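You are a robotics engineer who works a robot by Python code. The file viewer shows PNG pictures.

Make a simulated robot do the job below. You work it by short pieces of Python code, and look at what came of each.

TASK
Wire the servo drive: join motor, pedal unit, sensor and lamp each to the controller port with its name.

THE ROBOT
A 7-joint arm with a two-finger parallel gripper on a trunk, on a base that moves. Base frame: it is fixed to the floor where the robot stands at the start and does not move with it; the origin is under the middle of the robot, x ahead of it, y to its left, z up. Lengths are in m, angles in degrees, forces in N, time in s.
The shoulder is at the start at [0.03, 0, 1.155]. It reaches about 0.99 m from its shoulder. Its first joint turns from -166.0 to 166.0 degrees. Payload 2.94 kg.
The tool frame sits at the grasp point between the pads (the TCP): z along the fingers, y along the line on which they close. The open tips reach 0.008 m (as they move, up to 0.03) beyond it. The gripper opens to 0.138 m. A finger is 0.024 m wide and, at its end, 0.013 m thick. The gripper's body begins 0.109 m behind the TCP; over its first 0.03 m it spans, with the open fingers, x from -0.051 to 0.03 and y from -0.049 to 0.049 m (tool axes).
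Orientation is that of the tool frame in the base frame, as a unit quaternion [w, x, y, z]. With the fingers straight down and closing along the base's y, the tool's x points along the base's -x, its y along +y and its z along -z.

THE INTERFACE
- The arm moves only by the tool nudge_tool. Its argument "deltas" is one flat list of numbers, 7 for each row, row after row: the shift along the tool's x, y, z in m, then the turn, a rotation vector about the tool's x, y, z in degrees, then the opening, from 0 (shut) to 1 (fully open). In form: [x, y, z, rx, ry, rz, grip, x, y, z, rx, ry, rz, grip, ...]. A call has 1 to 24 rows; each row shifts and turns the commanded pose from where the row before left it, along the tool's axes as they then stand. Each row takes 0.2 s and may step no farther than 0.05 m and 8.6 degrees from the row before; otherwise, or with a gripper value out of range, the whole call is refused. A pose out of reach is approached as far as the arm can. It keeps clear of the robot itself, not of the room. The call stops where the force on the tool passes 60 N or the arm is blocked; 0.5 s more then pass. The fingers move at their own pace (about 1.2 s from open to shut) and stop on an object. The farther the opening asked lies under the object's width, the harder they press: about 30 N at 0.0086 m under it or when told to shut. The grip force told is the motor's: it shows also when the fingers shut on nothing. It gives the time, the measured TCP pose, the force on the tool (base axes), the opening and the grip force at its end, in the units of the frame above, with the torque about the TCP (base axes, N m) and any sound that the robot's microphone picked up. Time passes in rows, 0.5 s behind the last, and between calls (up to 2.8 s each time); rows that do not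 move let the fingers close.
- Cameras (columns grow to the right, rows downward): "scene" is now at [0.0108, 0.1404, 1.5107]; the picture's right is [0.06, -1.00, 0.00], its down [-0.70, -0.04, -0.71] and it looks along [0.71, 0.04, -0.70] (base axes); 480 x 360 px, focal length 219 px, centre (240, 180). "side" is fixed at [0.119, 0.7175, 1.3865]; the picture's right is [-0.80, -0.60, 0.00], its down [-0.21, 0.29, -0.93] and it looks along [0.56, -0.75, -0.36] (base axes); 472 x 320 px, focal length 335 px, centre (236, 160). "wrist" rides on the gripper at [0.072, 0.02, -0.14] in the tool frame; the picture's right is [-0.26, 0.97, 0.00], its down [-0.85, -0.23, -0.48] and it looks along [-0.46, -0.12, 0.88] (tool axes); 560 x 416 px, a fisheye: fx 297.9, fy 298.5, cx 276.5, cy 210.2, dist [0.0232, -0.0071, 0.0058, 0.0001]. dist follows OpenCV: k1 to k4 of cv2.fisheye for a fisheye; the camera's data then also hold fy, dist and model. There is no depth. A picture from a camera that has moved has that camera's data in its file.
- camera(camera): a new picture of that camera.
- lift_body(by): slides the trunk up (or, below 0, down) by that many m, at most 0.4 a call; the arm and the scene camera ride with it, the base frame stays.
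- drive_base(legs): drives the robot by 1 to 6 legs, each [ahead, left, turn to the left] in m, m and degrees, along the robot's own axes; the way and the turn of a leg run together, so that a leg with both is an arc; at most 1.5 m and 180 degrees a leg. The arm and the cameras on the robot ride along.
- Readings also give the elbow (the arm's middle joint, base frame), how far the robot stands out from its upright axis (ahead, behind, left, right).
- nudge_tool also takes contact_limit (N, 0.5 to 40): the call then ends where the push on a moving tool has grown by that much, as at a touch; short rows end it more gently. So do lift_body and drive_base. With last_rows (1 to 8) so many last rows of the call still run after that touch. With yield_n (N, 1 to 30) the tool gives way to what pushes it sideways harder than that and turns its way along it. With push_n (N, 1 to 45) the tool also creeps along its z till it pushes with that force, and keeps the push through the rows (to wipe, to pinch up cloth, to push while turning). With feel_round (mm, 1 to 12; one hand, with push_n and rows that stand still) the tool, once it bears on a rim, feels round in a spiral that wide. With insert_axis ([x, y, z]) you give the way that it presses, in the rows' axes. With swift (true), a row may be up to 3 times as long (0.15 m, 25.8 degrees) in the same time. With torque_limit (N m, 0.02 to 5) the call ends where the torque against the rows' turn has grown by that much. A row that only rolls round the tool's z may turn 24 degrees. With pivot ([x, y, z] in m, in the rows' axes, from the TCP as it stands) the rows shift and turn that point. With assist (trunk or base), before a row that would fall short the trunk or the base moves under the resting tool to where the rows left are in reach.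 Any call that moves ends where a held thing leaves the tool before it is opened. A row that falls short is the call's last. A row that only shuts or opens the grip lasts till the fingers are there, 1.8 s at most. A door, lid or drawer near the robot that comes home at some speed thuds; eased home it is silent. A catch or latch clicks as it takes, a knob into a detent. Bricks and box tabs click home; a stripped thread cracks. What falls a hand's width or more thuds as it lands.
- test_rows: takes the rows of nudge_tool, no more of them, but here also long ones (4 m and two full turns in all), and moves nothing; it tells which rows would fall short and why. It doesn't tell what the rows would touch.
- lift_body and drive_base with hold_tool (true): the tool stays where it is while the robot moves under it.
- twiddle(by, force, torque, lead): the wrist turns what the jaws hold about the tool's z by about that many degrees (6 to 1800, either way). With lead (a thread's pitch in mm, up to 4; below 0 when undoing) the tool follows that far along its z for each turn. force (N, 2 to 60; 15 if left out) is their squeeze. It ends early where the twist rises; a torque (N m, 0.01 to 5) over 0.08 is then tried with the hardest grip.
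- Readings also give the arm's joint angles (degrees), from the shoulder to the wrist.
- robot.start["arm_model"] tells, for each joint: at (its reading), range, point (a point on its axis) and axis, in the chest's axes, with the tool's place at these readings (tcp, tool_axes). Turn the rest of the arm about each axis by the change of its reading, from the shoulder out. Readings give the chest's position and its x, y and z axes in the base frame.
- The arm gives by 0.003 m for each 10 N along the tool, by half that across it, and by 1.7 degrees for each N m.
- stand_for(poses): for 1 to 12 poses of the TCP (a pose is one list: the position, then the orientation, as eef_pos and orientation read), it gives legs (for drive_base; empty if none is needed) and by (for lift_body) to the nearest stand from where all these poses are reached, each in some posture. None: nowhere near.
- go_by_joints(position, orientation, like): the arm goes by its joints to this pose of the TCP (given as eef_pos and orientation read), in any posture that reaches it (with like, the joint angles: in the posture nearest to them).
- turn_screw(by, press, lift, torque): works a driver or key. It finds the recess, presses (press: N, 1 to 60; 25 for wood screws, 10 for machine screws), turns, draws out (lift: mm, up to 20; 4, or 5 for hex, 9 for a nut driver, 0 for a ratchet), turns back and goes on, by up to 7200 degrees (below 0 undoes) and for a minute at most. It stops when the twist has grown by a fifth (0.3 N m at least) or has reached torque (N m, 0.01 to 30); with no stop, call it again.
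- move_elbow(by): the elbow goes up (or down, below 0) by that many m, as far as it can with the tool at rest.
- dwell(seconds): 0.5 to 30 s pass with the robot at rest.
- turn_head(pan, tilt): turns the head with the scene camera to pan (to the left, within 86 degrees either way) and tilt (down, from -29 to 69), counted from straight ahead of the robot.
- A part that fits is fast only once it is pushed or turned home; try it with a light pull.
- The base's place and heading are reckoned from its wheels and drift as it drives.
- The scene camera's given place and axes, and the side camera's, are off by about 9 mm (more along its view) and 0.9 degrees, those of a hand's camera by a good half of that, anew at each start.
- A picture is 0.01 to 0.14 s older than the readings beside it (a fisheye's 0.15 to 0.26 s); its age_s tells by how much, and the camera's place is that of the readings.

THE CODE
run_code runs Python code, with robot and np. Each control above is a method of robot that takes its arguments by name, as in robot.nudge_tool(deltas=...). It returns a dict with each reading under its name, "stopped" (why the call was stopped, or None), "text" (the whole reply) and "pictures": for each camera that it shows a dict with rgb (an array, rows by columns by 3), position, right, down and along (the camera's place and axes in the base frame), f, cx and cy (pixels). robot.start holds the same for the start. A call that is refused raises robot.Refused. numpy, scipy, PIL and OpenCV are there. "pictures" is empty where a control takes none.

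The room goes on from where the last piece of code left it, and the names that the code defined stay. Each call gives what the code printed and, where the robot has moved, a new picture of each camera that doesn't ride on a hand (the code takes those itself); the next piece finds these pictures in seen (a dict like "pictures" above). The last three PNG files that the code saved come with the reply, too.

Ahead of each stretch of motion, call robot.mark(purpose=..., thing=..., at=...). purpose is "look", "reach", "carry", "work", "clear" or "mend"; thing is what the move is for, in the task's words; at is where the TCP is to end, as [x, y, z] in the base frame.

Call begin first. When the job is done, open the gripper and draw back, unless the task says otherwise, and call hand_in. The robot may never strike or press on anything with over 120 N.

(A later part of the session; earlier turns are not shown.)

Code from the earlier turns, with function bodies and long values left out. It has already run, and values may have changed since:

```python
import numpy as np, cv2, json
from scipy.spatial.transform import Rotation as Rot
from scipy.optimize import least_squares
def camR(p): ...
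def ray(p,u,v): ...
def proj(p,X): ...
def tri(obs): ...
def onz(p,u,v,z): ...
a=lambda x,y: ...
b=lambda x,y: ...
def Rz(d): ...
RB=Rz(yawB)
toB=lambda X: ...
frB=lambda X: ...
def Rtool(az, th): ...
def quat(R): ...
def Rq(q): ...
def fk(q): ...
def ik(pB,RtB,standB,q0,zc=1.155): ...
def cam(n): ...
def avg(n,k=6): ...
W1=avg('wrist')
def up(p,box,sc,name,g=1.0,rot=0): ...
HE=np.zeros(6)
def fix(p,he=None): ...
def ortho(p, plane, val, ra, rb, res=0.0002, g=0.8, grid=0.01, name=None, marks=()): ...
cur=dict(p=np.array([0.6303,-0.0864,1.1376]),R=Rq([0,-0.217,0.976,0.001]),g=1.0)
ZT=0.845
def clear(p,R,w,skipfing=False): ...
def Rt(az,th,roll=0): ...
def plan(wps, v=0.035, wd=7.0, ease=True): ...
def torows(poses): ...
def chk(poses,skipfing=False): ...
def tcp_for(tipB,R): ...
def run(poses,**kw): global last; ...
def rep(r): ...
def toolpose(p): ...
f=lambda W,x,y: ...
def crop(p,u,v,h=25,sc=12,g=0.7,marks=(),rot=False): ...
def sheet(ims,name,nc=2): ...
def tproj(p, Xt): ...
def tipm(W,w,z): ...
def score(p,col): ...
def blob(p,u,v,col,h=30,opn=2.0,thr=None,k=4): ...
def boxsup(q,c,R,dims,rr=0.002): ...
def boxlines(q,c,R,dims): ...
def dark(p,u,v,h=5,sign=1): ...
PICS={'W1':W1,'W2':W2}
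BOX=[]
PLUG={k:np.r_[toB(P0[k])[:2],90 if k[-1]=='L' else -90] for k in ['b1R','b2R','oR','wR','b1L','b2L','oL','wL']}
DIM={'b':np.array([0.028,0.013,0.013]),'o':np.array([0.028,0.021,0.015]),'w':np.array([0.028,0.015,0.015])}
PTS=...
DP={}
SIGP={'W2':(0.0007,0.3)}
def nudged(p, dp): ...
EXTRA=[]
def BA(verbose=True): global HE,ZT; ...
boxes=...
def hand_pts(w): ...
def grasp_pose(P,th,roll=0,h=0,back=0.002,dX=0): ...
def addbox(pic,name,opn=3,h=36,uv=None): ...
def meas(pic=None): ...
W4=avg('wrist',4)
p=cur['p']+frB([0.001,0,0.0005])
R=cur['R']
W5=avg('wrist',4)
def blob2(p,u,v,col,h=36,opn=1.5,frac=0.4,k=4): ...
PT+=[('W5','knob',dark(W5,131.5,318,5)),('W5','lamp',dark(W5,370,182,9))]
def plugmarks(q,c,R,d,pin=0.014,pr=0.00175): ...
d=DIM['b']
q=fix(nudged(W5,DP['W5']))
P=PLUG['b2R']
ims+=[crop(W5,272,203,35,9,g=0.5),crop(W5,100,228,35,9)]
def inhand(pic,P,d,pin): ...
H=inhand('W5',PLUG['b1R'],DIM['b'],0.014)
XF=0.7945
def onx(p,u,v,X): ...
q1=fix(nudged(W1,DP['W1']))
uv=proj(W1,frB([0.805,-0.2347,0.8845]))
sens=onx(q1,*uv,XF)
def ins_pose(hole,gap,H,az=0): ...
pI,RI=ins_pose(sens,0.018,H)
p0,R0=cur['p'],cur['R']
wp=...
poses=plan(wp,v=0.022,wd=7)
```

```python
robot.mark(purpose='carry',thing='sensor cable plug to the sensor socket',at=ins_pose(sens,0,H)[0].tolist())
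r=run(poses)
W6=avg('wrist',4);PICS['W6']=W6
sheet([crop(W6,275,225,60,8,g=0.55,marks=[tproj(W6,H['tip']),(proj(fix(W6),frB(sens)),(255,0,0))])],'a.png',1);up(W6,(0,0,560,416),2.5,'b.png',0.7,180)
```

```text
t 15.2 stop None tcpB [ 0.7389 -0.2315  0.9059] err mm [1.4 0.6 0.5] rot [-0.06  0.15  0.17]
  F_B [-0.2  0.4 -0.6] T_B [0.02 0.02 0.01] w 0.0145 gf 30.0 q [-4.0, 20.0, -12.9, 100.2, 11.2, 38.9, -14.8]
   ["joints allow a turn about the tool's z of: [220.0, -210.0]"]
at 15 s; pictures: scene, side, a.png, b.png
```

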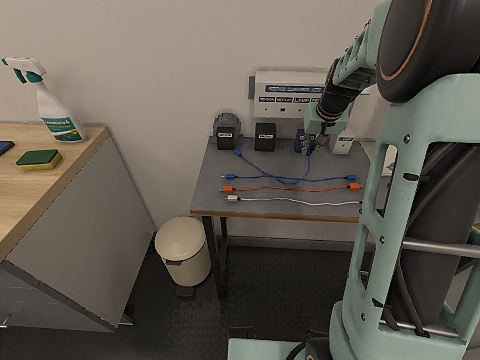

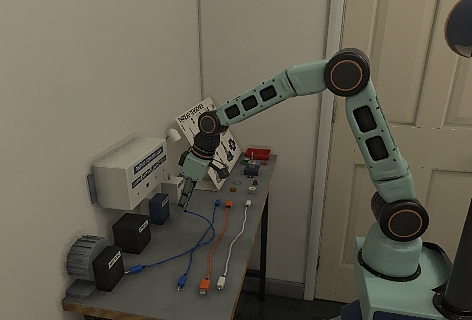

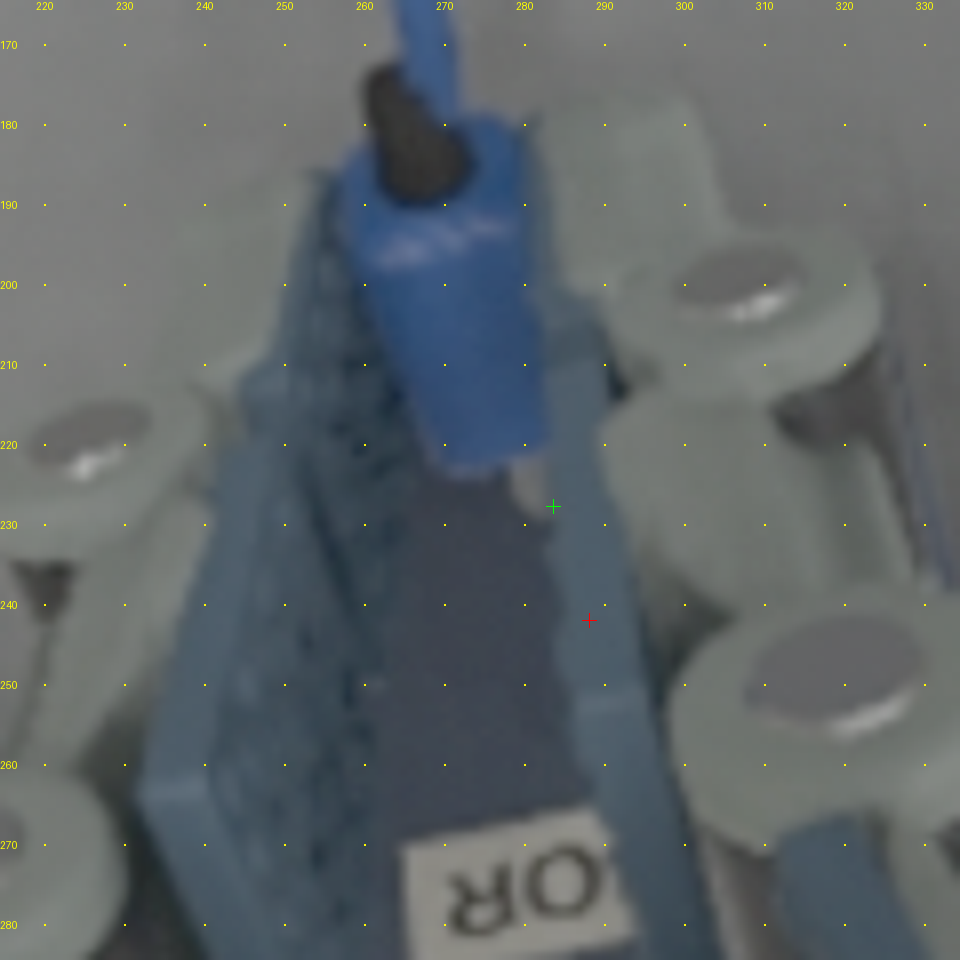

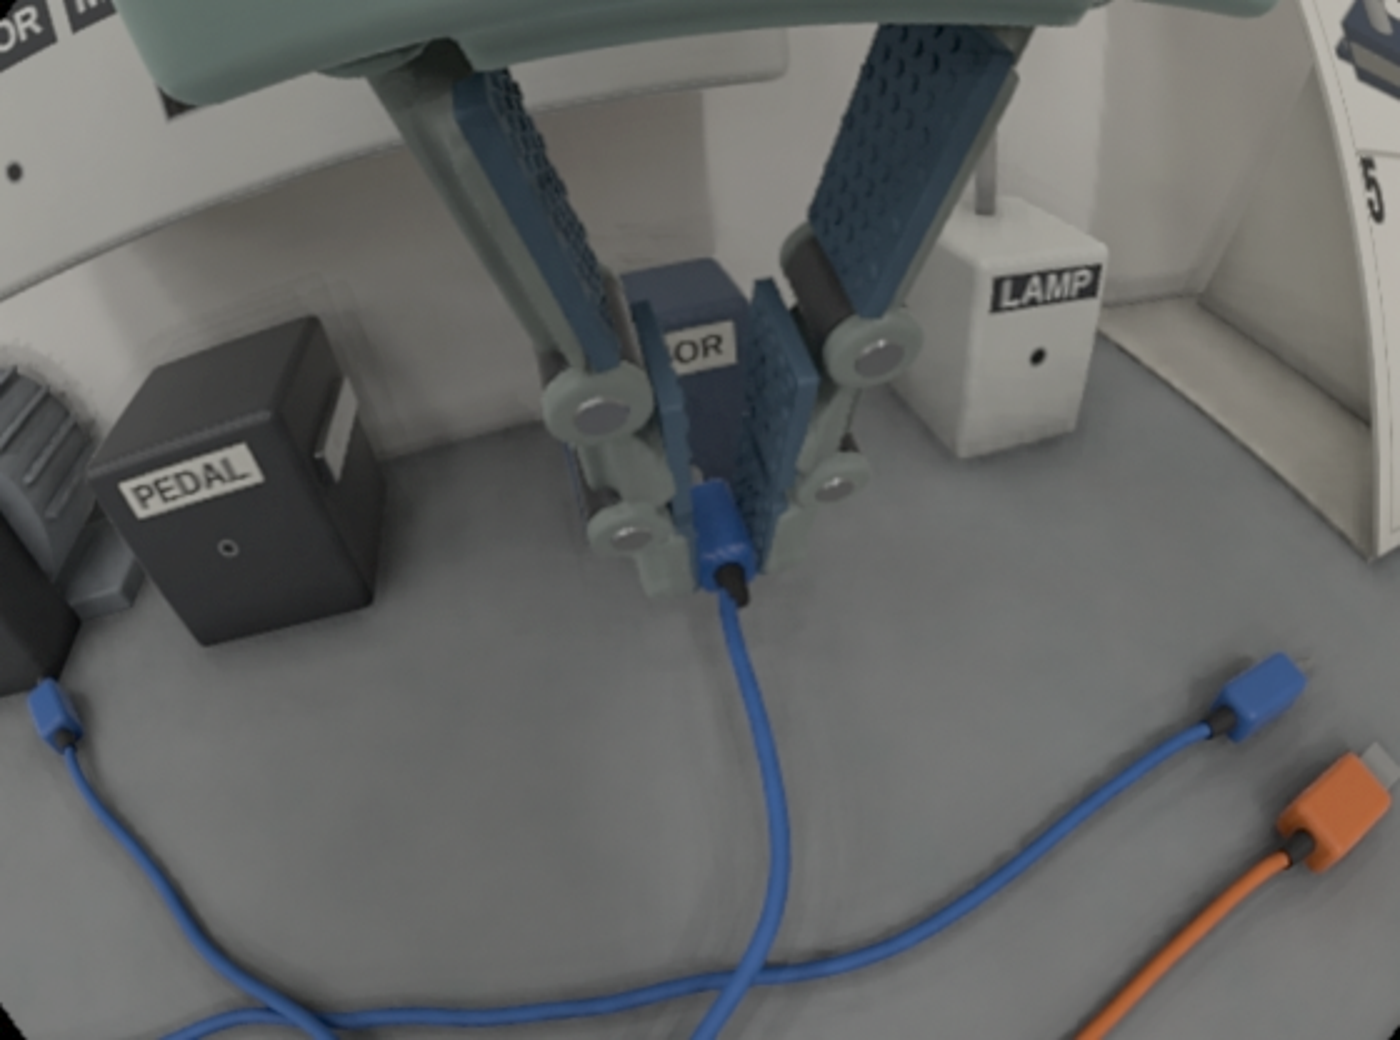

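```python
S6=avg('scene');D6=avg('side')
u=lambda x,y:(559.5-x/2.5,415.5-y/2.5)
PT+=[('W6','lamp',dark(W6,*u(1038,356),7)),('W6','pedal',dark(W6,*u(228,548),6,-1)),('W6','c1',dark(W6,*u(14,172),5) if False else np.array(u(14,172)))]
PTS['pedal']=np.array([XF,-0.094,0.88]);PTS['c1']=np.array([XF,-0.083,1.005])
PT.pop()
EXTRA[:]=[lambda v:np.array([v['Xpedal'][2]-v['Xlamp'][2]])/0.0003]
BA(False);print(HE,ZT,{k:PTS[k] for k in ('lamp','pedal')},DP['W6'])
q6=nudged(W6,DP['W6'])
ortho(q6,'x',XF,(0.835,0.93),(-0.40,-0.05),0.00025,g=0.6,name='a.png')
ortho(nudged(W1,DP['W1']),'x',XF,(0.835,0.93),(-0.40,-0.19),0.00016,g=0.5,name='b.png')
ortho(q6,'z',ZT+0.007,(0.62,0.82),(-0.2,0.08),0.00025,g=0.6,name='c.png')
```

```text
[ 0.0043  0.0012  0.0007  0.0099  0.0061 -0.0043] 0.8438164038369039 {'lamp': array([ 0.7942, -0.3575,  0.8838]), 'pedal': array([ 0.7895, -0.0904,  0.8838])} [-0.0001 -0.0011  0.0001 -0.0007 -0.0004 -0.0024]
at 15 s; pictures: a.png, b.png, c.png
```

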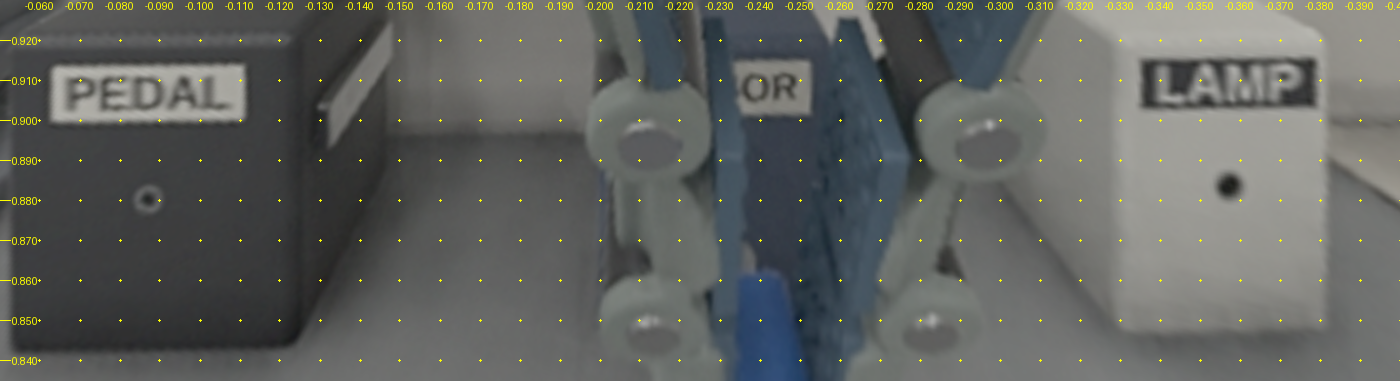

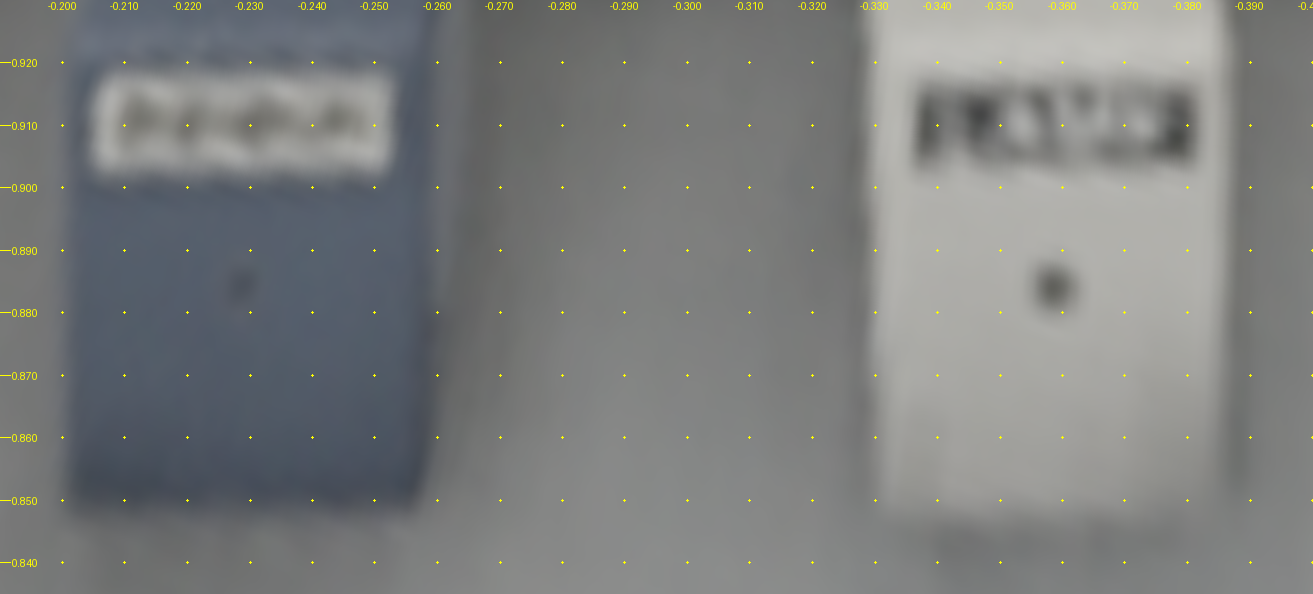

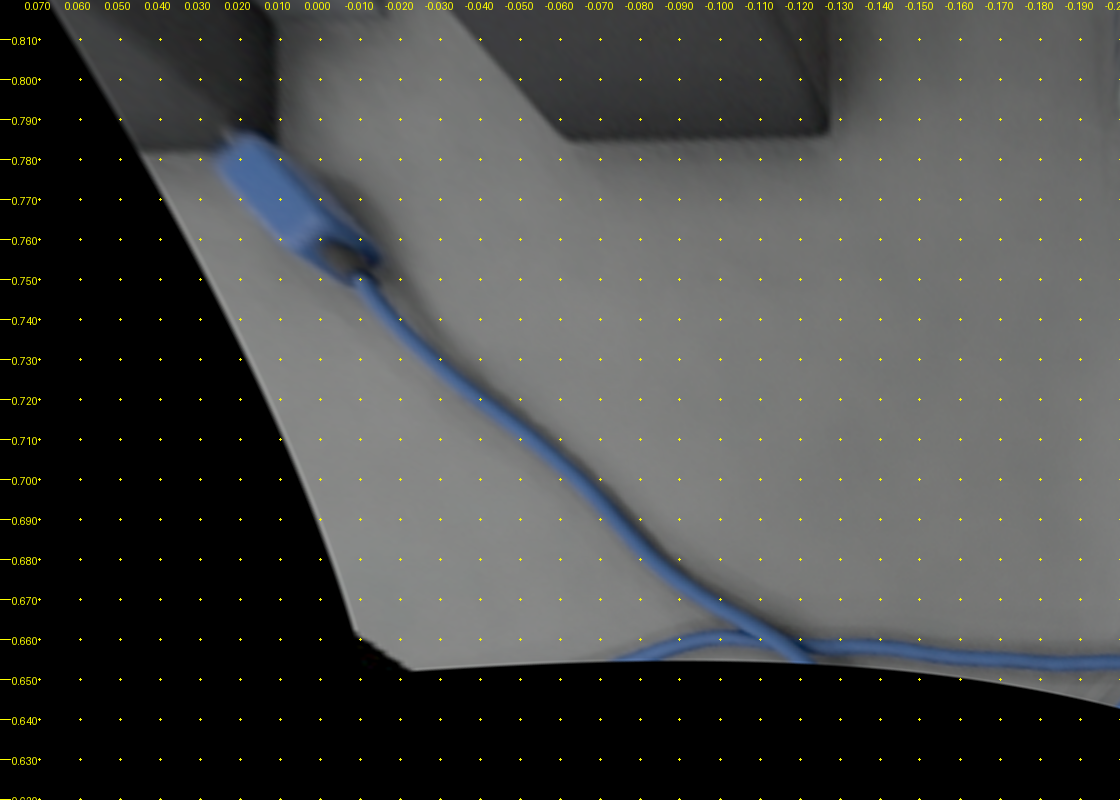

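```python
def qq(pic): return fix(nudged(PICS[pic],DP.get(pic,np.zeros(6))))
def label_c(pic,Y,z,X,sign,hw=0.030,hh=0.0105):
    # centroid of a label, found in a square-on view of the face; returns the pixel and the extents
    res=0.0002;q=qq(pic)
    A=np.arange(z+hh,z-hh,-res);B=np.arange(Y+hw,Y-hw,-res);AA,BB=np.meshgrid(A,B,indexing='ij')
    uv=proj(q,frB(np.stack([np.full_like(AA,X),BB,AA],-1))).astype(np.float32)
    I=cv2.remap(q['rgb'].astype(np.float32).mean(2),uv[...,0],uv[...,1],cv2.INTER_CUBIC)*sign
    def edges(prof,ax,m):
        g=np.gradient(cv2.GaussianBlur(prof[None].astype(np.float32),(0,0),2)[0]);n=len(g)
        out=[]
        for sl,sg in ((slice(0,m),1),(slice(n-m,n),-1)):
            gg=g[sl]*sg;w_=np.maximum(0,gg-0.5*gg.max());out.append((ax[sl]*w_).sum()/w_.sum())
        return out
    y1,y0=edges(I[len(A)//2-20:len(A)//2+20].mean(0),B,55);z1,z0=edges(I[:,len(B)//2-80:len(B)//2+80].mean(1),A,35)
    print(pic,'label',np.round([y0,y1,z0,z1],4),'size',round(y1-y0,4),round(z1-z0,4))
    return proj(q,frB([X,(y0+y1)/2,(z0+z1)/2]))
new=[('W1','Lsens',label_c('W1',-0.229,0.910,XF,1)),('W1','Llamp',label_c('W1',-0.359,0.910,XF,-1,hw=0.027)),('W6','Llamp',label_c('W6',-0.3575,0.9095,XF,-1,hw=0.0245)),('W6','Lpedal',label_c('W6',-0.087,0.9068,XF,1))]
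new+=[('W1','sensor',proj(qq('W1'),frB([XF,-0.2288,0.8845])))]
sheet([crop(W6,272,275,20,15,g=0.6),crop(W6,468,196,20,15,g=0.5),crop(W1,382,265,20,15,g=0.6),addbox('W6','oR',3.5,uv=u(1335,815),h=30)],'a.png')
BOX.pop();print(PT[-2:])
```

```text
W1 label [-0.2524 -0.2052  0.9029  0.9179] size 0.0472 0.0149
W1 label [-0.3814 -0.3363  0.9032  0.9172] size 0.0451 0.014
W6 label [-0.3789 -0.3364  0.9029  0.9156] size 0.0425 0.0127
W6 label [-0.1111 -0.0629  0.8999  0.9136] size 0.0482 0.0137
[('W6', 'lamp', array([144.3324, 272.7281])), ('W6', 'pedal', array([468.3151, 196.1617]))]
at 15 s; pictures: a.png
```

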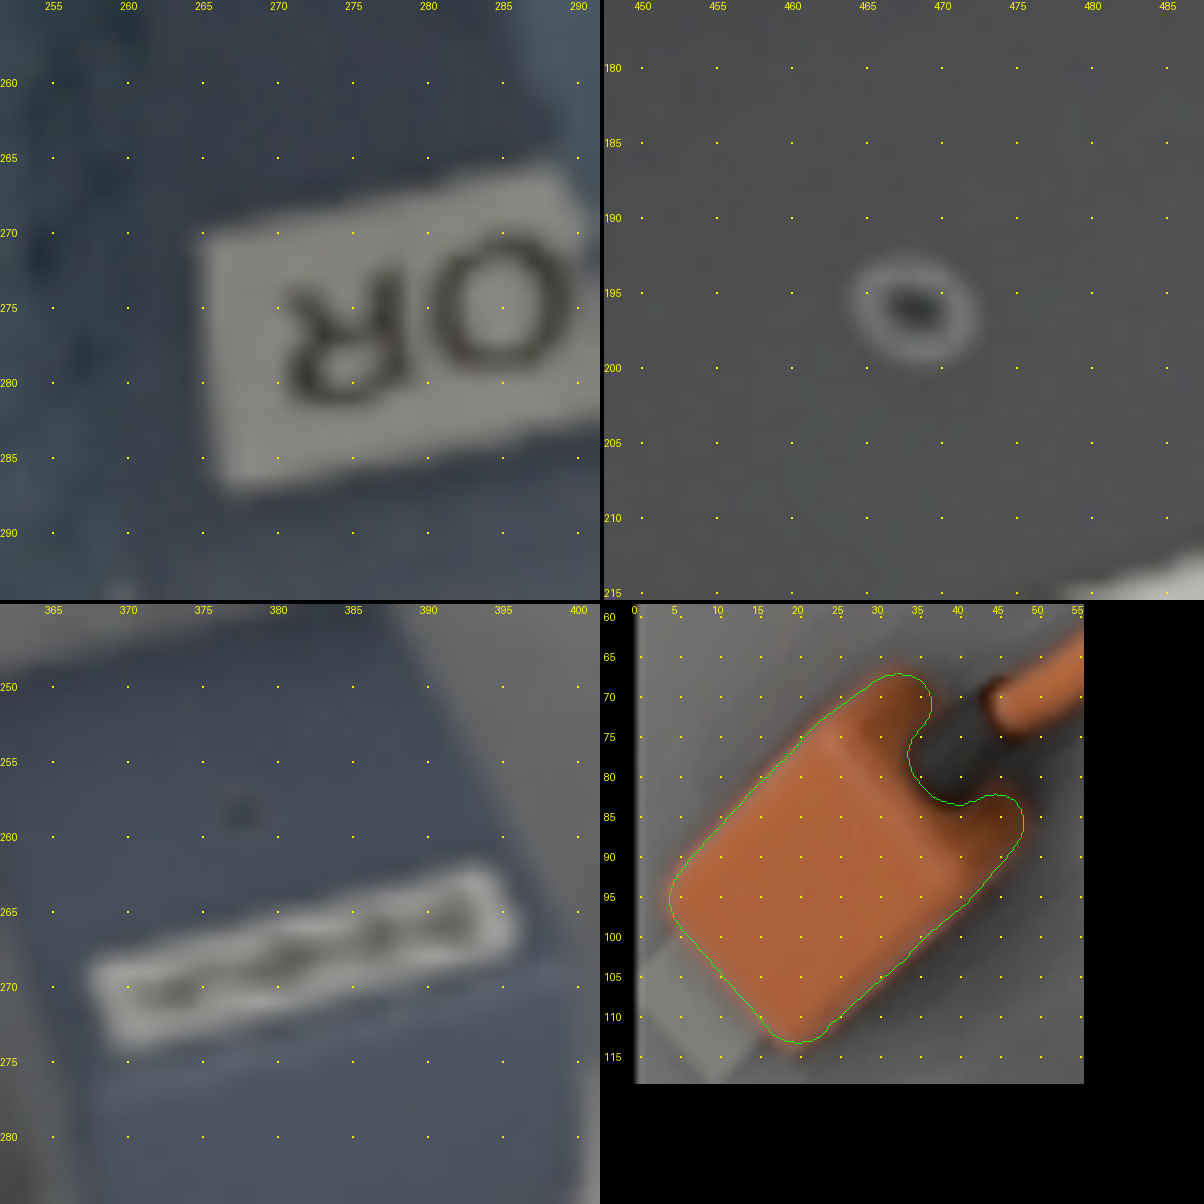

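```python
PT+=new+[('W6','LsBR',np.array([264.6,269.8])),('W6','LsTR',np.array([266.0,288.0]))]
for k,v_ in {'Lsens':[XF,-0.229,0.910],'Llamp':[XF,-0.359,0.91],'Lpedal':[XF,-0.09,0.91],'sensor':[XF,-0.229,0.884],'LsBR':[XF,-0.252,0.903],'LsTR':[XF,-0.252,0.917]}.items():PTS[k]=np.array(v_)
addbox('W6','oR',3.5,uv=u(1335,815),h=30)
def ex_face(v):
    o=[]
    for a_,b_ in (('lamp','Llamp'),('sensor','Lsens'),('pedal','Lpedal')):
        o+=list((v['X'+a_][:2]-v['X'+b_][:2])/0.0004)
    o+=[(v['Xpedal'][2]-v['Xlamp'][2])/0.0003,(v['Xsensor'][2]-v['Xlamp'][2])/0.0003,(v['XLpedal'][2]-v['XLlamp'][2])/0.0003,(v['XLsens'][2]-v['XLlamp'][2])/0.0003]
    for k,sg in (('LsBR',-1),('LsTR',1)):
        o+=list((v['X'+k]-v['XLsens']-[0,-0.023,sg*0.007])/[0.0005,0.0006,0.0003])
    l,s_,p_=v['Xlamp'],v['Xsensor'],v['Xpedal'];o.append((s_[0]-(l[0]+(p_[0]-l[0])*(s_[1]-l[1])/(p_[1]-l[1])))/0.0005)
    return np.array(o)
def ex_touch(v):
    pt,R=toolpose(nudged(W4,v['dW4']));return ((pt+R@[0.0115,-0.014,v['F0.0249'][0]])[2]-v['zt'][0])/0.0007
EXTRA[:]=[ex_face,ex_touch]
for k in ('W1','W3','W6'):SIGP[k]=(0.0008,0.2)
BA()
```

```text
he [ 0.0038  0.0021  0.0033  0.0091  0.0014 -0.0036] +- [0.0006 0.0007 0.0013 0.0033 0.0035 0.0031]
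zt [0.8415] +- [0.0013]
PwR [  0.5666  -0.3755 -92.7797] +- [0.0008 0.0008 2.031 ]
Pb1R [  0.7457  -0.3892 -92.1501] +- [0.0006 0.0008 0.9139]
Pb2R [  0.6685  -0.3606 -86.192 ] +- [0.0006 0.0007 1.0171]
PoL [ 0.5947  0.0246 98.0857] +- [0.0018 0.002  4.1575]
Pb1L [ 0.7701 -0.0051 85.981 ] +- [0.0021 0.0018 5.0606]
Pb2L [ 0.6498  0.0228 94.8774] +- [0.0019 0.0019 4.3797]
PoR [  0.6299  -0.3572 -83.835 ] +- [0.0007 0.0007 0.9575]
PwL [ 0.5598  0.008  88.9889] +- [0.0017 0.002  3.5539]
Db [0.0252 0.0127 0.0129] +- [0.0004 0.0003 0.0004]
Do [0.0265 0.0178 0.0129] +- [0.0004 0.0004 0.0004]
Dw [0.0261 0.0117 0.0128] +- [0.0006 0.0006 0.0006]
XLlamp [ 0.7949 -0.3599  0.9065] +- [0.0008 0.001  0.0013]
Xc4 [ 0.7955 -0.2383  1.0055] +- [0.0154 0.004  0.0123]
XLsTR [ 0.7947 -0.2536  0.9135] +- [0.0012 0.0009 0.0013]
XLsens [ 0.7947 -0.2304  0.9065] +- [0.0011 0.0009 0.0013]
Xknob [ 0.5709 -0.4757  0.8565] +- [0.0009 0.001  0.0015]
XLsBR [ 0.7946 -0.2534  0.8994] +- [0.0011 0.0009 0.0013]
Xc3 [ 0.7952 -0.1863  1.0059] +- [0.015  0.0061 0.0119]
Xbrass [ 0.6407 -0.4756  0.8472] +- [0.0008 0.001  0.0016]
XLpedal [ 0.7943 -0.0898  0.9065] +- [0.002  0.0016 0.0013]
Xpedal [ 0.7943 -0.0898  0.8805] +- [0.0019 0.0016 0.0014]
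Xlamp [ 0.7949 -0.3597  0.8805] +- [0.0007 0.001  0.0013]
Xsensor [ 0.7948 -0.2304  0.8806] +- [0.0011 0.0009 0.0014]
F0.138 [0.0068] +- [0.0011]
F0.0347 [0.0285] +- [0.0016]
F0.0249 [0.0285] +- [0.0014]
he deg [ 0.5227  0.0803 -0.2085]
{'W1': ([0.1, 0.4, -0.3], [0.01, 0.06, 0.04]), 'W2': ([-2.7, -0.8, 3.4], [-0.44, 1.04, 0.65]), 'W3': ([0.2, 1.1, -0.2], [0.05, -0.01, 0.18]), 'W4': ([0.2, -0.5, -0.1], [0.06, -0.09, -0.14]), 'W5': ([0.5, 0.1, 0.2], [-0.02, 0.08, 0.2]), 'W6': ([-0.7, -1.5, 0.4], [0.11, -0.04, -0.78])}
[('W3b1R', 1.3), ('W3f', 1.4), ('dW6', 1.8), ('f0', 1.2)]
at 15 s; pictures: none, as the robot has not moved
```

```python
XF=0.7948
H=inhand('W5',PLUG['b1R'],DIM['b'],0.014)
def tray(W,uv):
    pt,R=toolpose(W);o,d=ray(fix(W),*uv);return R.T@(o-pt),R.T@d
def tip_from_px(W,uv,H):
    # the point of the pixel's ray at the pin's height in the hand
    o,d=tray(W,uv);upv=np.cross(H['a'],[0,1,0]);t=((H['tip']-o)@upv)/(d@upv);return o+t*d
tp=tip_from_px(W6,(282.0,227.3),H);print(H['tip'],tp)
H['tip']=tp
def tipB(pic):
    pm,Rm=meas(pic);return toB(pm+Rm@H['tip']),toB(Rm@H['a'])
print(tipB('W6'),PTS['sensor'])
def correct(pic,hole,gap,fixrot=True):
    # commanded pose that puts the pin's tip gap before the hole, from what the picture tells of the true pose
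    pm,Rm=meas(pic);pd,Rd=ins_pose(hole,gap,H)
    dR=Rd@Rm.T if fixrot else np.eye(3)
    Rn=dR@cur['R'];tipn=cur['p']+cur['R']@H['tip']+((pd+Rd@H['tip'])-(pm+Rm@H['tip']))
    print('move tip mm',np.round(toB((pd+Rd@H['tip'])-(pm+Rm@H['tip']))*1e3,1),'rot',np.round(toB(Rot.from_matrix(Rd@Rm.T).as_rotvec(degrees=True)),2))
    return tipn-Rn@H['tip'],Rn
p,R=correct('W6',PTS['sensor'],0.003)
r=run(plan([(p,R,0)],v=0.006))
W7=avg('wrist',4);PICS['W7']=W7
def locate(pic,obs,sp=0.0015,sr=0.5,dp0=None):
    dp0=np.zeros(6) if dp0 is None else dp0
    def f(dp):
        q=fix(nudged(PICS[pic],dp));return np.r_[np.concatenate([(proj(q,frB(PTS[n]))-uv)/0.35 for n,uv in obs]),(dp-dp0)[:3]/sp,np.degrees((dp-dp0)[3:])/sr]
    r=least_squares(f,dp0,x_scale=0.001);DP[pic]=r.x;print(pic,'dp',np.round(toB(r.x[:3])*1e3,1),np.round(toB(np.degrees(r.x[3:])),2),'res',np.round(r.fun[:-6]*0.35,1))
def findholes(pic,names,dp0=None):
    q=fix(nudged(PICS[pic],np.zeros(6) if dp0 is None else dp0));o=[]
    for n in names:
        uv=proj(q,frB(PTS[n]));o.append((n,dark(PICS[pic],uv[0],uv[1],8,-1 if n in('pedal',) else 1)))
    return o
obs=findholes('W7',['lamp','pedal'],DP['W6']);locate('W7',obs,dp0=DP['W6']);print(tipB('W7'))
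sheet([crop(W7,275,245,45,10,g=0.55,marks=[tproj(W7,H['tip'])]+[(proj(qq('W7'),frB(PTS[n])),(255,0,0)) for n in('sensor','LsBR','LsTR')])],'a.png',1)
```

```text
in hand [-0.0018  0.0008  0.0268] [-0.9265 -0.0103  0.3761]
[-0.0265  0.      0.0368] [-0.0257 -0.0008  0.0365]
(array([ 0.7739, -0.2338,  0.8819]), array([ 0.9999, -0.0103, -0.0013])) [ 0.7948 -0.2304  0.8806]
move tip mm [17.9  3.4 -1.3] rot [ 0.01 -0.07  0.59]
t 16.3 stop None tcpB [ 0.7562 -0.2297  0.9025] err mm [ 0.8 -0.6 -1.6] rot [-0.14  0.21 -0.06]
  F_B [ 0.2  0.6 -0.6] T_B [-0.    0.01 -0.02] w 0.0145 gf 30.1 q [-3.6, 22.6, -12.4, 96.9, 11.7, 39.6, -15.0]
   ["joints allow a turn about the tool's z of: [220.0, -210.0]"]
W7 dp [-1.3  1.  -0.1] [-0.11 -0.05  0.04] res [ 0.1  0.   0.  -0.1]
(array([ 0.7906, -0.2295,  0.8794]), array([ 0.9999,  0.0104, -0.0006]))
at 16 s; pictures: scene, side, a.png
```

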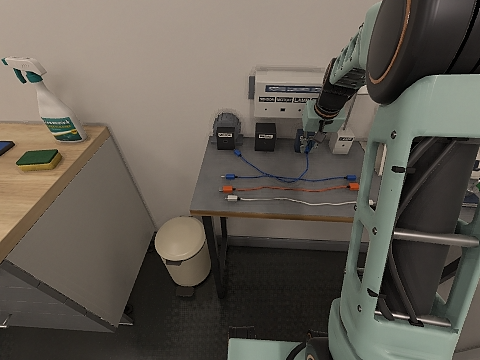

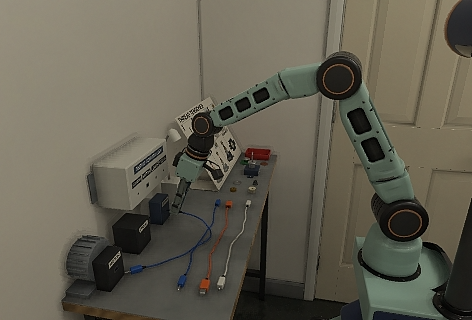

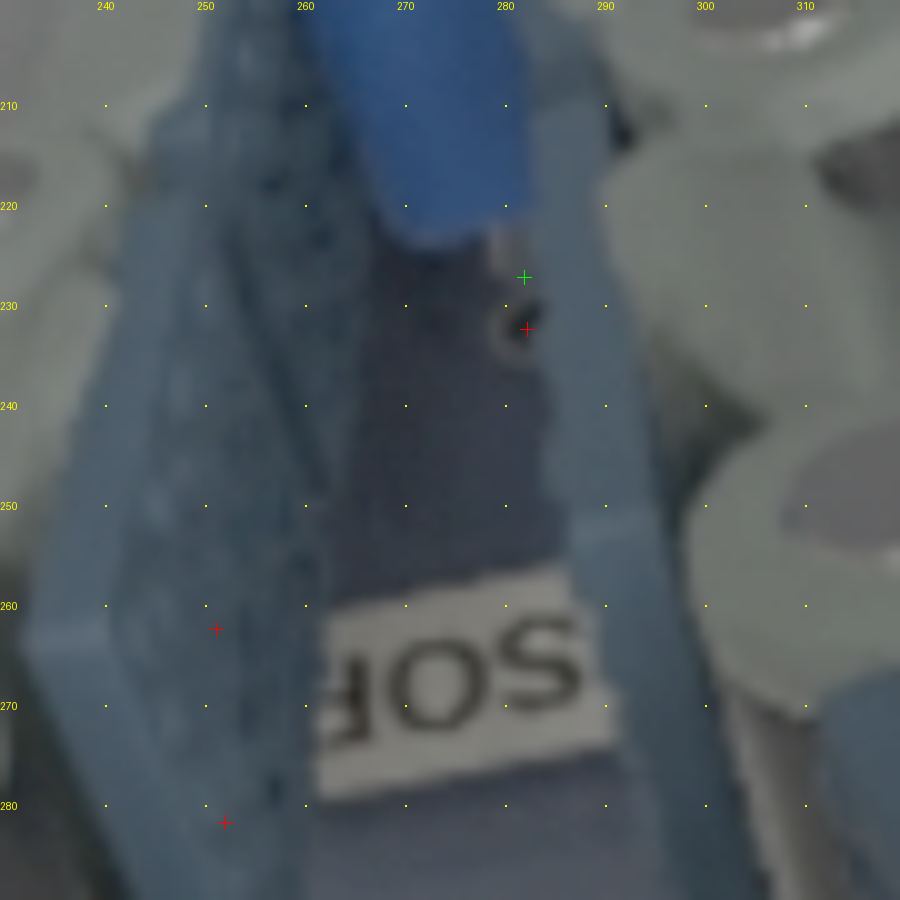

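```python
robot.mark(purpose='work',thing='sensor cable plug into the sensor socket',at=ins_pose(PTS['sensor'],-0.014,H)[0].tolist())
p,R=correct('W7',PTS['sensor'],0.0012,fixrot=False)
r=run([(p,R,0)])
x0=toB(r['eef_pos'])
r=run([(p,R,0)]*3,push_n=18,feel_round=3,insert_axis=[float(x) for x in H['a']])
print('went',np.round((toB(r['eef_pos'])-x0)*1e3,1))
W8=avg('wrist',4);PICS['W8']=W8
obs=findholes('W8',['lamp','pedal'],DP['W7']);locate('W8',obs,sp=0.003,sr=0.8);print(tipB('W8'))
sheet([crop(W8,275,225,55,8,g=0.55,marks=[tproj(W8,H['tip'])]+[(proj(qq('W8'),frB(PTS[n])),(255,0,0)) for n in('sensor','LsBR','LsTR')])],'a.png',1)
up(avg('side'),(140,170,230,240),12,'b.png',0.6)
```

```text
move tip mm [ 3.  -0.9  1.2] rot [ 0.13 -0.03 -0.6 ]
t 16.8 stop None tcpB [ 0.7569 -0.2312  0.9023] err mm [-1.4 -1.3 -3. ] rot [0.   0.43 0.05]
  F_B [-4.   0.7 -0.9] T_B [-0.02  0.08  0.  ] w 0.0145 gf 29.8 q [-3.5, 23.0, -12.4, 96.1, 11.8, 40.4, -15.1]
   ["joints allow a turn about the tool's z of: [220.0, -210.0]"]
t 20.3 stop stopped in row 3: it sank and bears again, or is held from two sides; the commanded pose is now the measured one tcpB [ 0.7716 -0.2319  0.9062] err mm [0. 0. 0.] rot [0. 0. 0.]
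  F_B [-3.1 -1.2  1.8] T_B [-0.03 -0.04 -0.01] w 0.0145 gf 30.4 q [-4.4, 25.8, -13.2, 91.1, 10.1, 43.9, -12.9]
   ['mean force: [-5.31, -3.26, 1.37]', "joints allow a turn about the tool's z of: [220.0, -210.0]", 'the tool went since the first touch: [0.0087, 0.0043, 0.001]', 'heard: snap', 'stopped in row 3: it sank and bears again, or is held from two sides; the commanded pose is now the measured one']
went [14.7 -0.7  3.9]
W8 dp [-1.1  1.9  0.1] [0.2  0.03 0.2 ] res [ 0. -0.  0. -0.]
(array([ 0.8068, -0.231 ,  0.8808]), array([ 0.9994,  0.009 , -0.0334]))
at 20 s; pictures: scene, side, a.png, b.png
```

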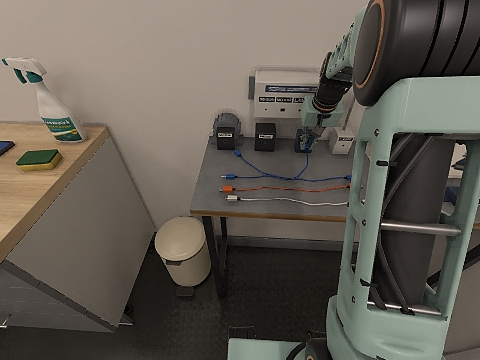

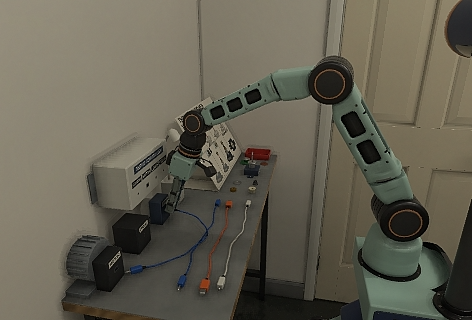

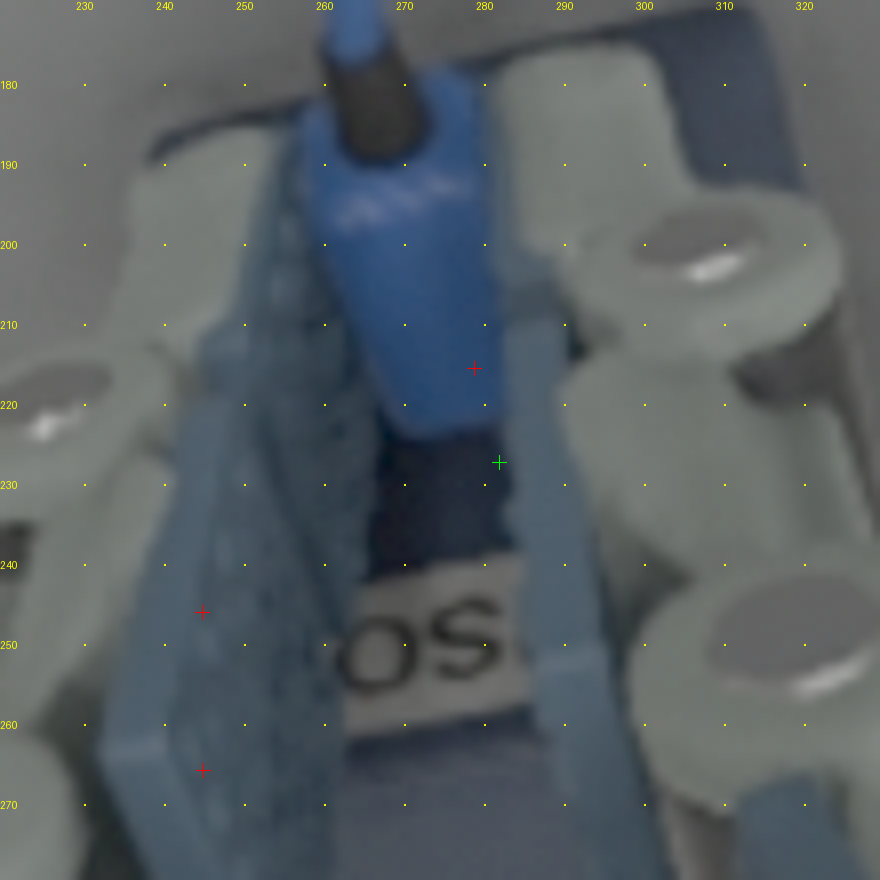

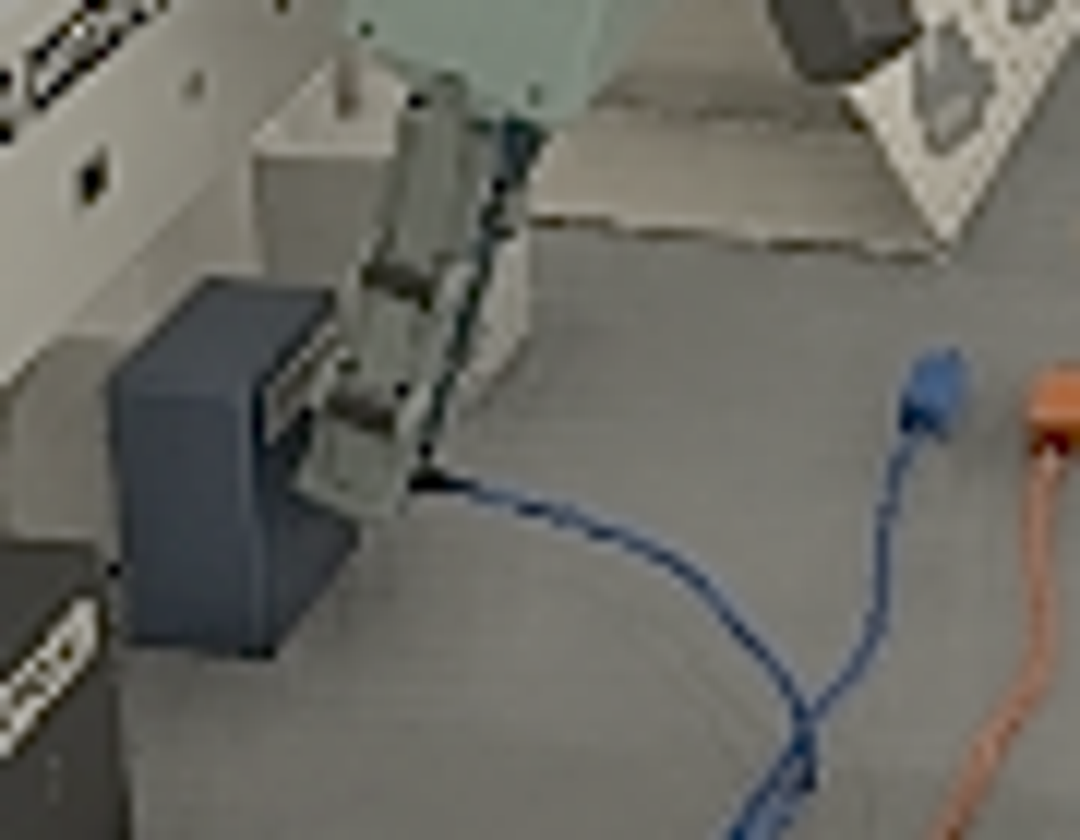

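```python
nB=frB([1,0,0]);pS=cur['p'].copy();RS=cur['R'].copy()
r=run([(pS-nB*0.0006,RS,0),(pS-nB*0.0012,RS,0),(pS-nB*0.0012,RS,0),(pS-nB*0.0012,RS,0)])
print(toB(np.array(r['eef_pos'])-pS)*1e3)
```

```text
t 21.2 stop None tcpB [ 0.7714 -0.2319  0.906 ] err mm [ 1.  -0.  -0.2] rot [-0.05 -0.22 -0.01]
  F_B [ 2.8 -0.1  2.5] T_B [ 0.02 -0.12  0.  ] w 0.0145 gf 29.9 q [-4.4, 25.5, -13.2, 91.6, 10.2, 43.4, -13.0]
   ['mean force: [1.66, 0.22, 2.41]', "joints allow a turn about the tool's z of: [220.0, -210.0]"]
[-0.2235 -0.0061 -0.2   ]
at 21 s; pictures: scene, side
```

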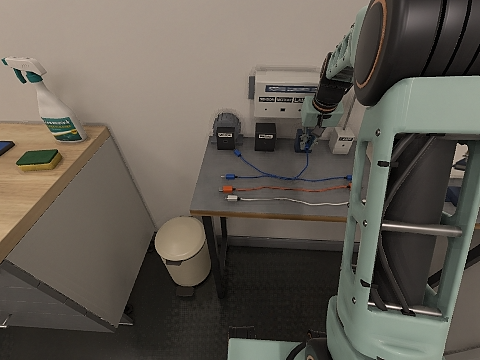

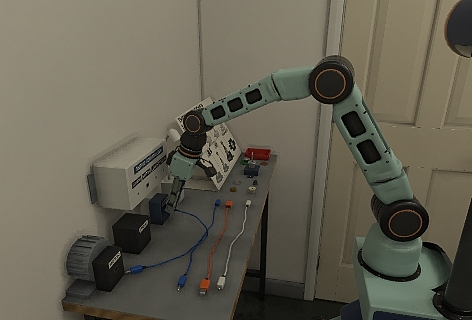

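```python
W9=avg('wrist',4);PICS['W9']=W9;S9=avg('scene');D9=avg('side')
locate('W9',findholes('W9',['lamp','pedal'],DP['W8']),sp=0.003,sr=0.8)
up(W9,(0,0,560,416),2.2,'a.png',0.7,180)
ortho(nudged(W9,DP['W9']),'z',ZT+0.0065,(0.72,0.82),(-0.06,0.06),0.00015,g=0.6,name='b.png')
sheet([crop(S9,238,153,20,14),crop(D9,135,268,20,14)],'c.png')
```

```text
W9 dp [0.1 1.  0.2] [-0.03 -0.01  0.23] res [ 0.  0.  0. -0.]
at 21 s; pictures: a.png, b.png, c.png
```

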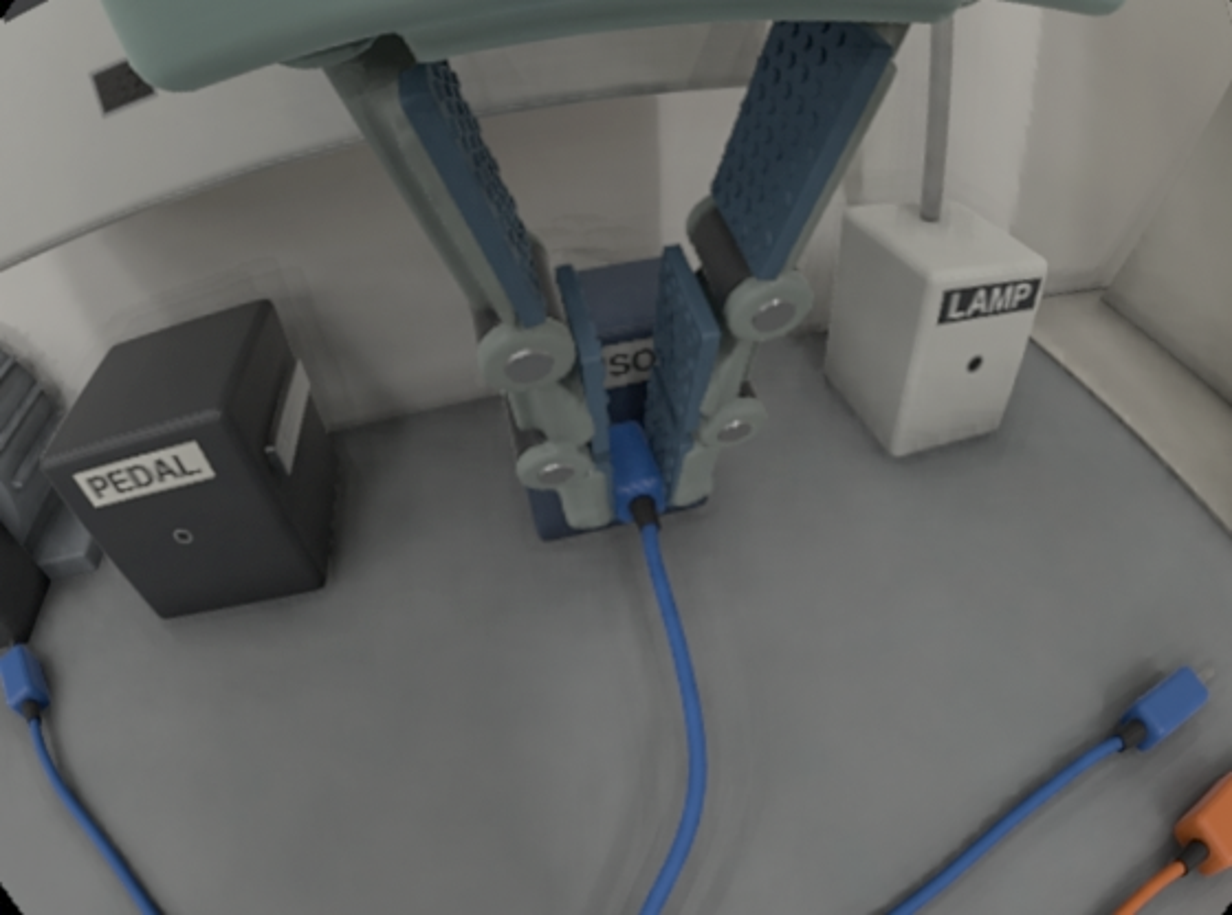

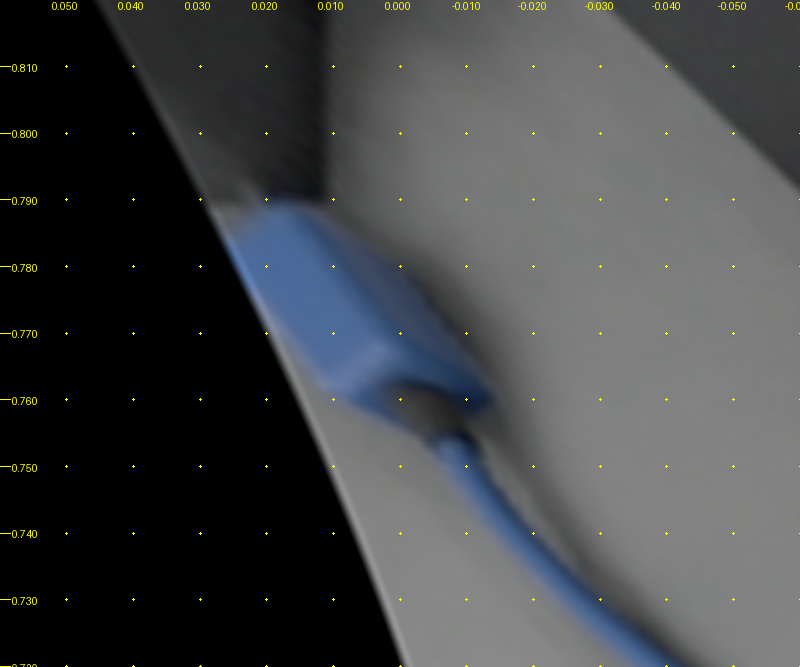

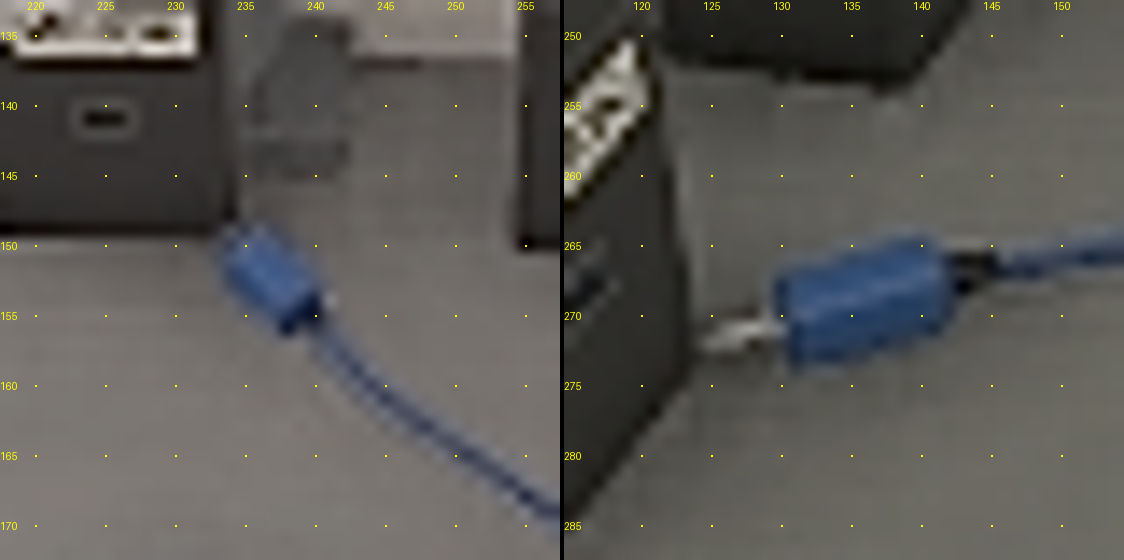

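```python
boxes.update({'ctrl':([0.7945,-0.276,0.974],[0.9,-0.044,1.086]),'motor':([0.7945,0.018,0.8],[0.9,0.085,0.921]),'pedal':([0.7945,-0.127,0.8],[0.9,-0.053,0.921]),
'sensor':([0.7945,-0.261,0.8],[0.9,-0.200,0.921]),'lampb':([0.7945,-0.390,0.8],[0.9,-0.330,0.921])})
PLUG['b1L2']=np.array([0.7725,0.0065,39.])
for th in (22,25,28):print(th,[clear(*grasp_pose(PLUG['b1L2'],th,0,h),0.025,True) for h in (0,0.02,0.04)],clear(*grasp_pose(PLUG['b1L2'],th,0,0),0.025))
def clr(poses):print([(c[0],float(c[1])) for c in [clear(p,R,max(0.014,g*0.138)) for p,R,g in poses]])
G=0.19
ph,Rh=grasp_pose(PLUG['b1L2'],26,0,0.022);ph=ph-frB([0.004,0,0])
p0,R0=cur['p']+nB*0.0005,cur['R']
save=dict(cur);cur.update(p=p0,g=G)
wp=[(p0+frB([-0.014,0,0.024]),R0,G),(frB([0.735,-0.17,0.945]),Rt(10,24),G),(frB([0.74,-0.05,0.935]),Rt(32,26),G),(ph,Rh,G)]
poses=plan(wp,v=0.03);cur.update(save);clr(poses)
```

```text
22 [('ctrl', np.float64(0.0098)), ('ctrl', np.float64(0.0098)), ('ctrl', np.float64(0.0098))] ('ctrl', np.float64(0.0098))
25 [('ctrl', np.float64(0.015)), ('ctrl', np.float64(0.015)), ('ctrl', np.float64(0.015))] ('ctrl', np.float64(0.015))
28 [('ctrl', np.float64(0.0207)), ('ctrl', np.float64(0.0207)), ('ctrl', np.float64(0.0207))] ('motor', np.float64(0.0161))
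[('sensor', 0.0101), ('sensor', 0.0227), ('sensor', 0.03), ('pedal', 0.0415), ('pedal', 0.0317), ('pedal', 0.0272), ('pedal', 0.0201), ('pedal', 0.015), ('pedal', 0.0236), ('motor', 0.018)]
at 21 s; pictures: none, as the robot has not moved
```

```python
robot.mark(purpose='clear',thing='sensor cable plug in the sensor',at=wp[0][0].tolist())
r=run([(p0,R0,0.09),(p0,R0,G)])
robot.mark(purpose='reach',thing='sensor cable, second plug',at=grasp_pose(PLUG['b1L2'],26)[0].tolist())
r=run(poses)
W10=avg('wrist',4);PICS['W10']=W10;up(W10,(0,0,560,416),2.5,'a.png',0.7,180)
up(avg('side'),(90,170,250,310),7,'b.png',0.6)
```

```text
t 22.0 stop None tcpB [ 0.7715 -0.2312  0.906 ] err mm [ 0.6  0.7 -0.2] rot [-0.11  0.02 -0.02]
  F_B [-0.7  1.  -0.2] T_B [ 0.    0.   -0.01] w 0.0265 gf 0.1 q [-4.5, 25.7, -13.2, 91.3, 10.1, 43.8, -12.9]
   ["joints allow a turn about the tool's z of: [220.0, -210.0]"]
t 24.5 stop None tcpB [ 0.7549 -0.0038  0.8931] err mm [-2.3 -1.2 -2.2] rot [-0.16 -0.19  0.19]
  F_B [ 0.  -0.1  0.5] T_B [0.02 0.   0.01] w 0.0267 gf 0.2 q [-8.7, 25.8, 3.7, 94.4, 16.2, 37.5, -38.4]
   ["joints allow a turn about the tool's z of: [240.0, -190.0]"]
at 24 s; pictures: scene, side, a.png, b.png
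```

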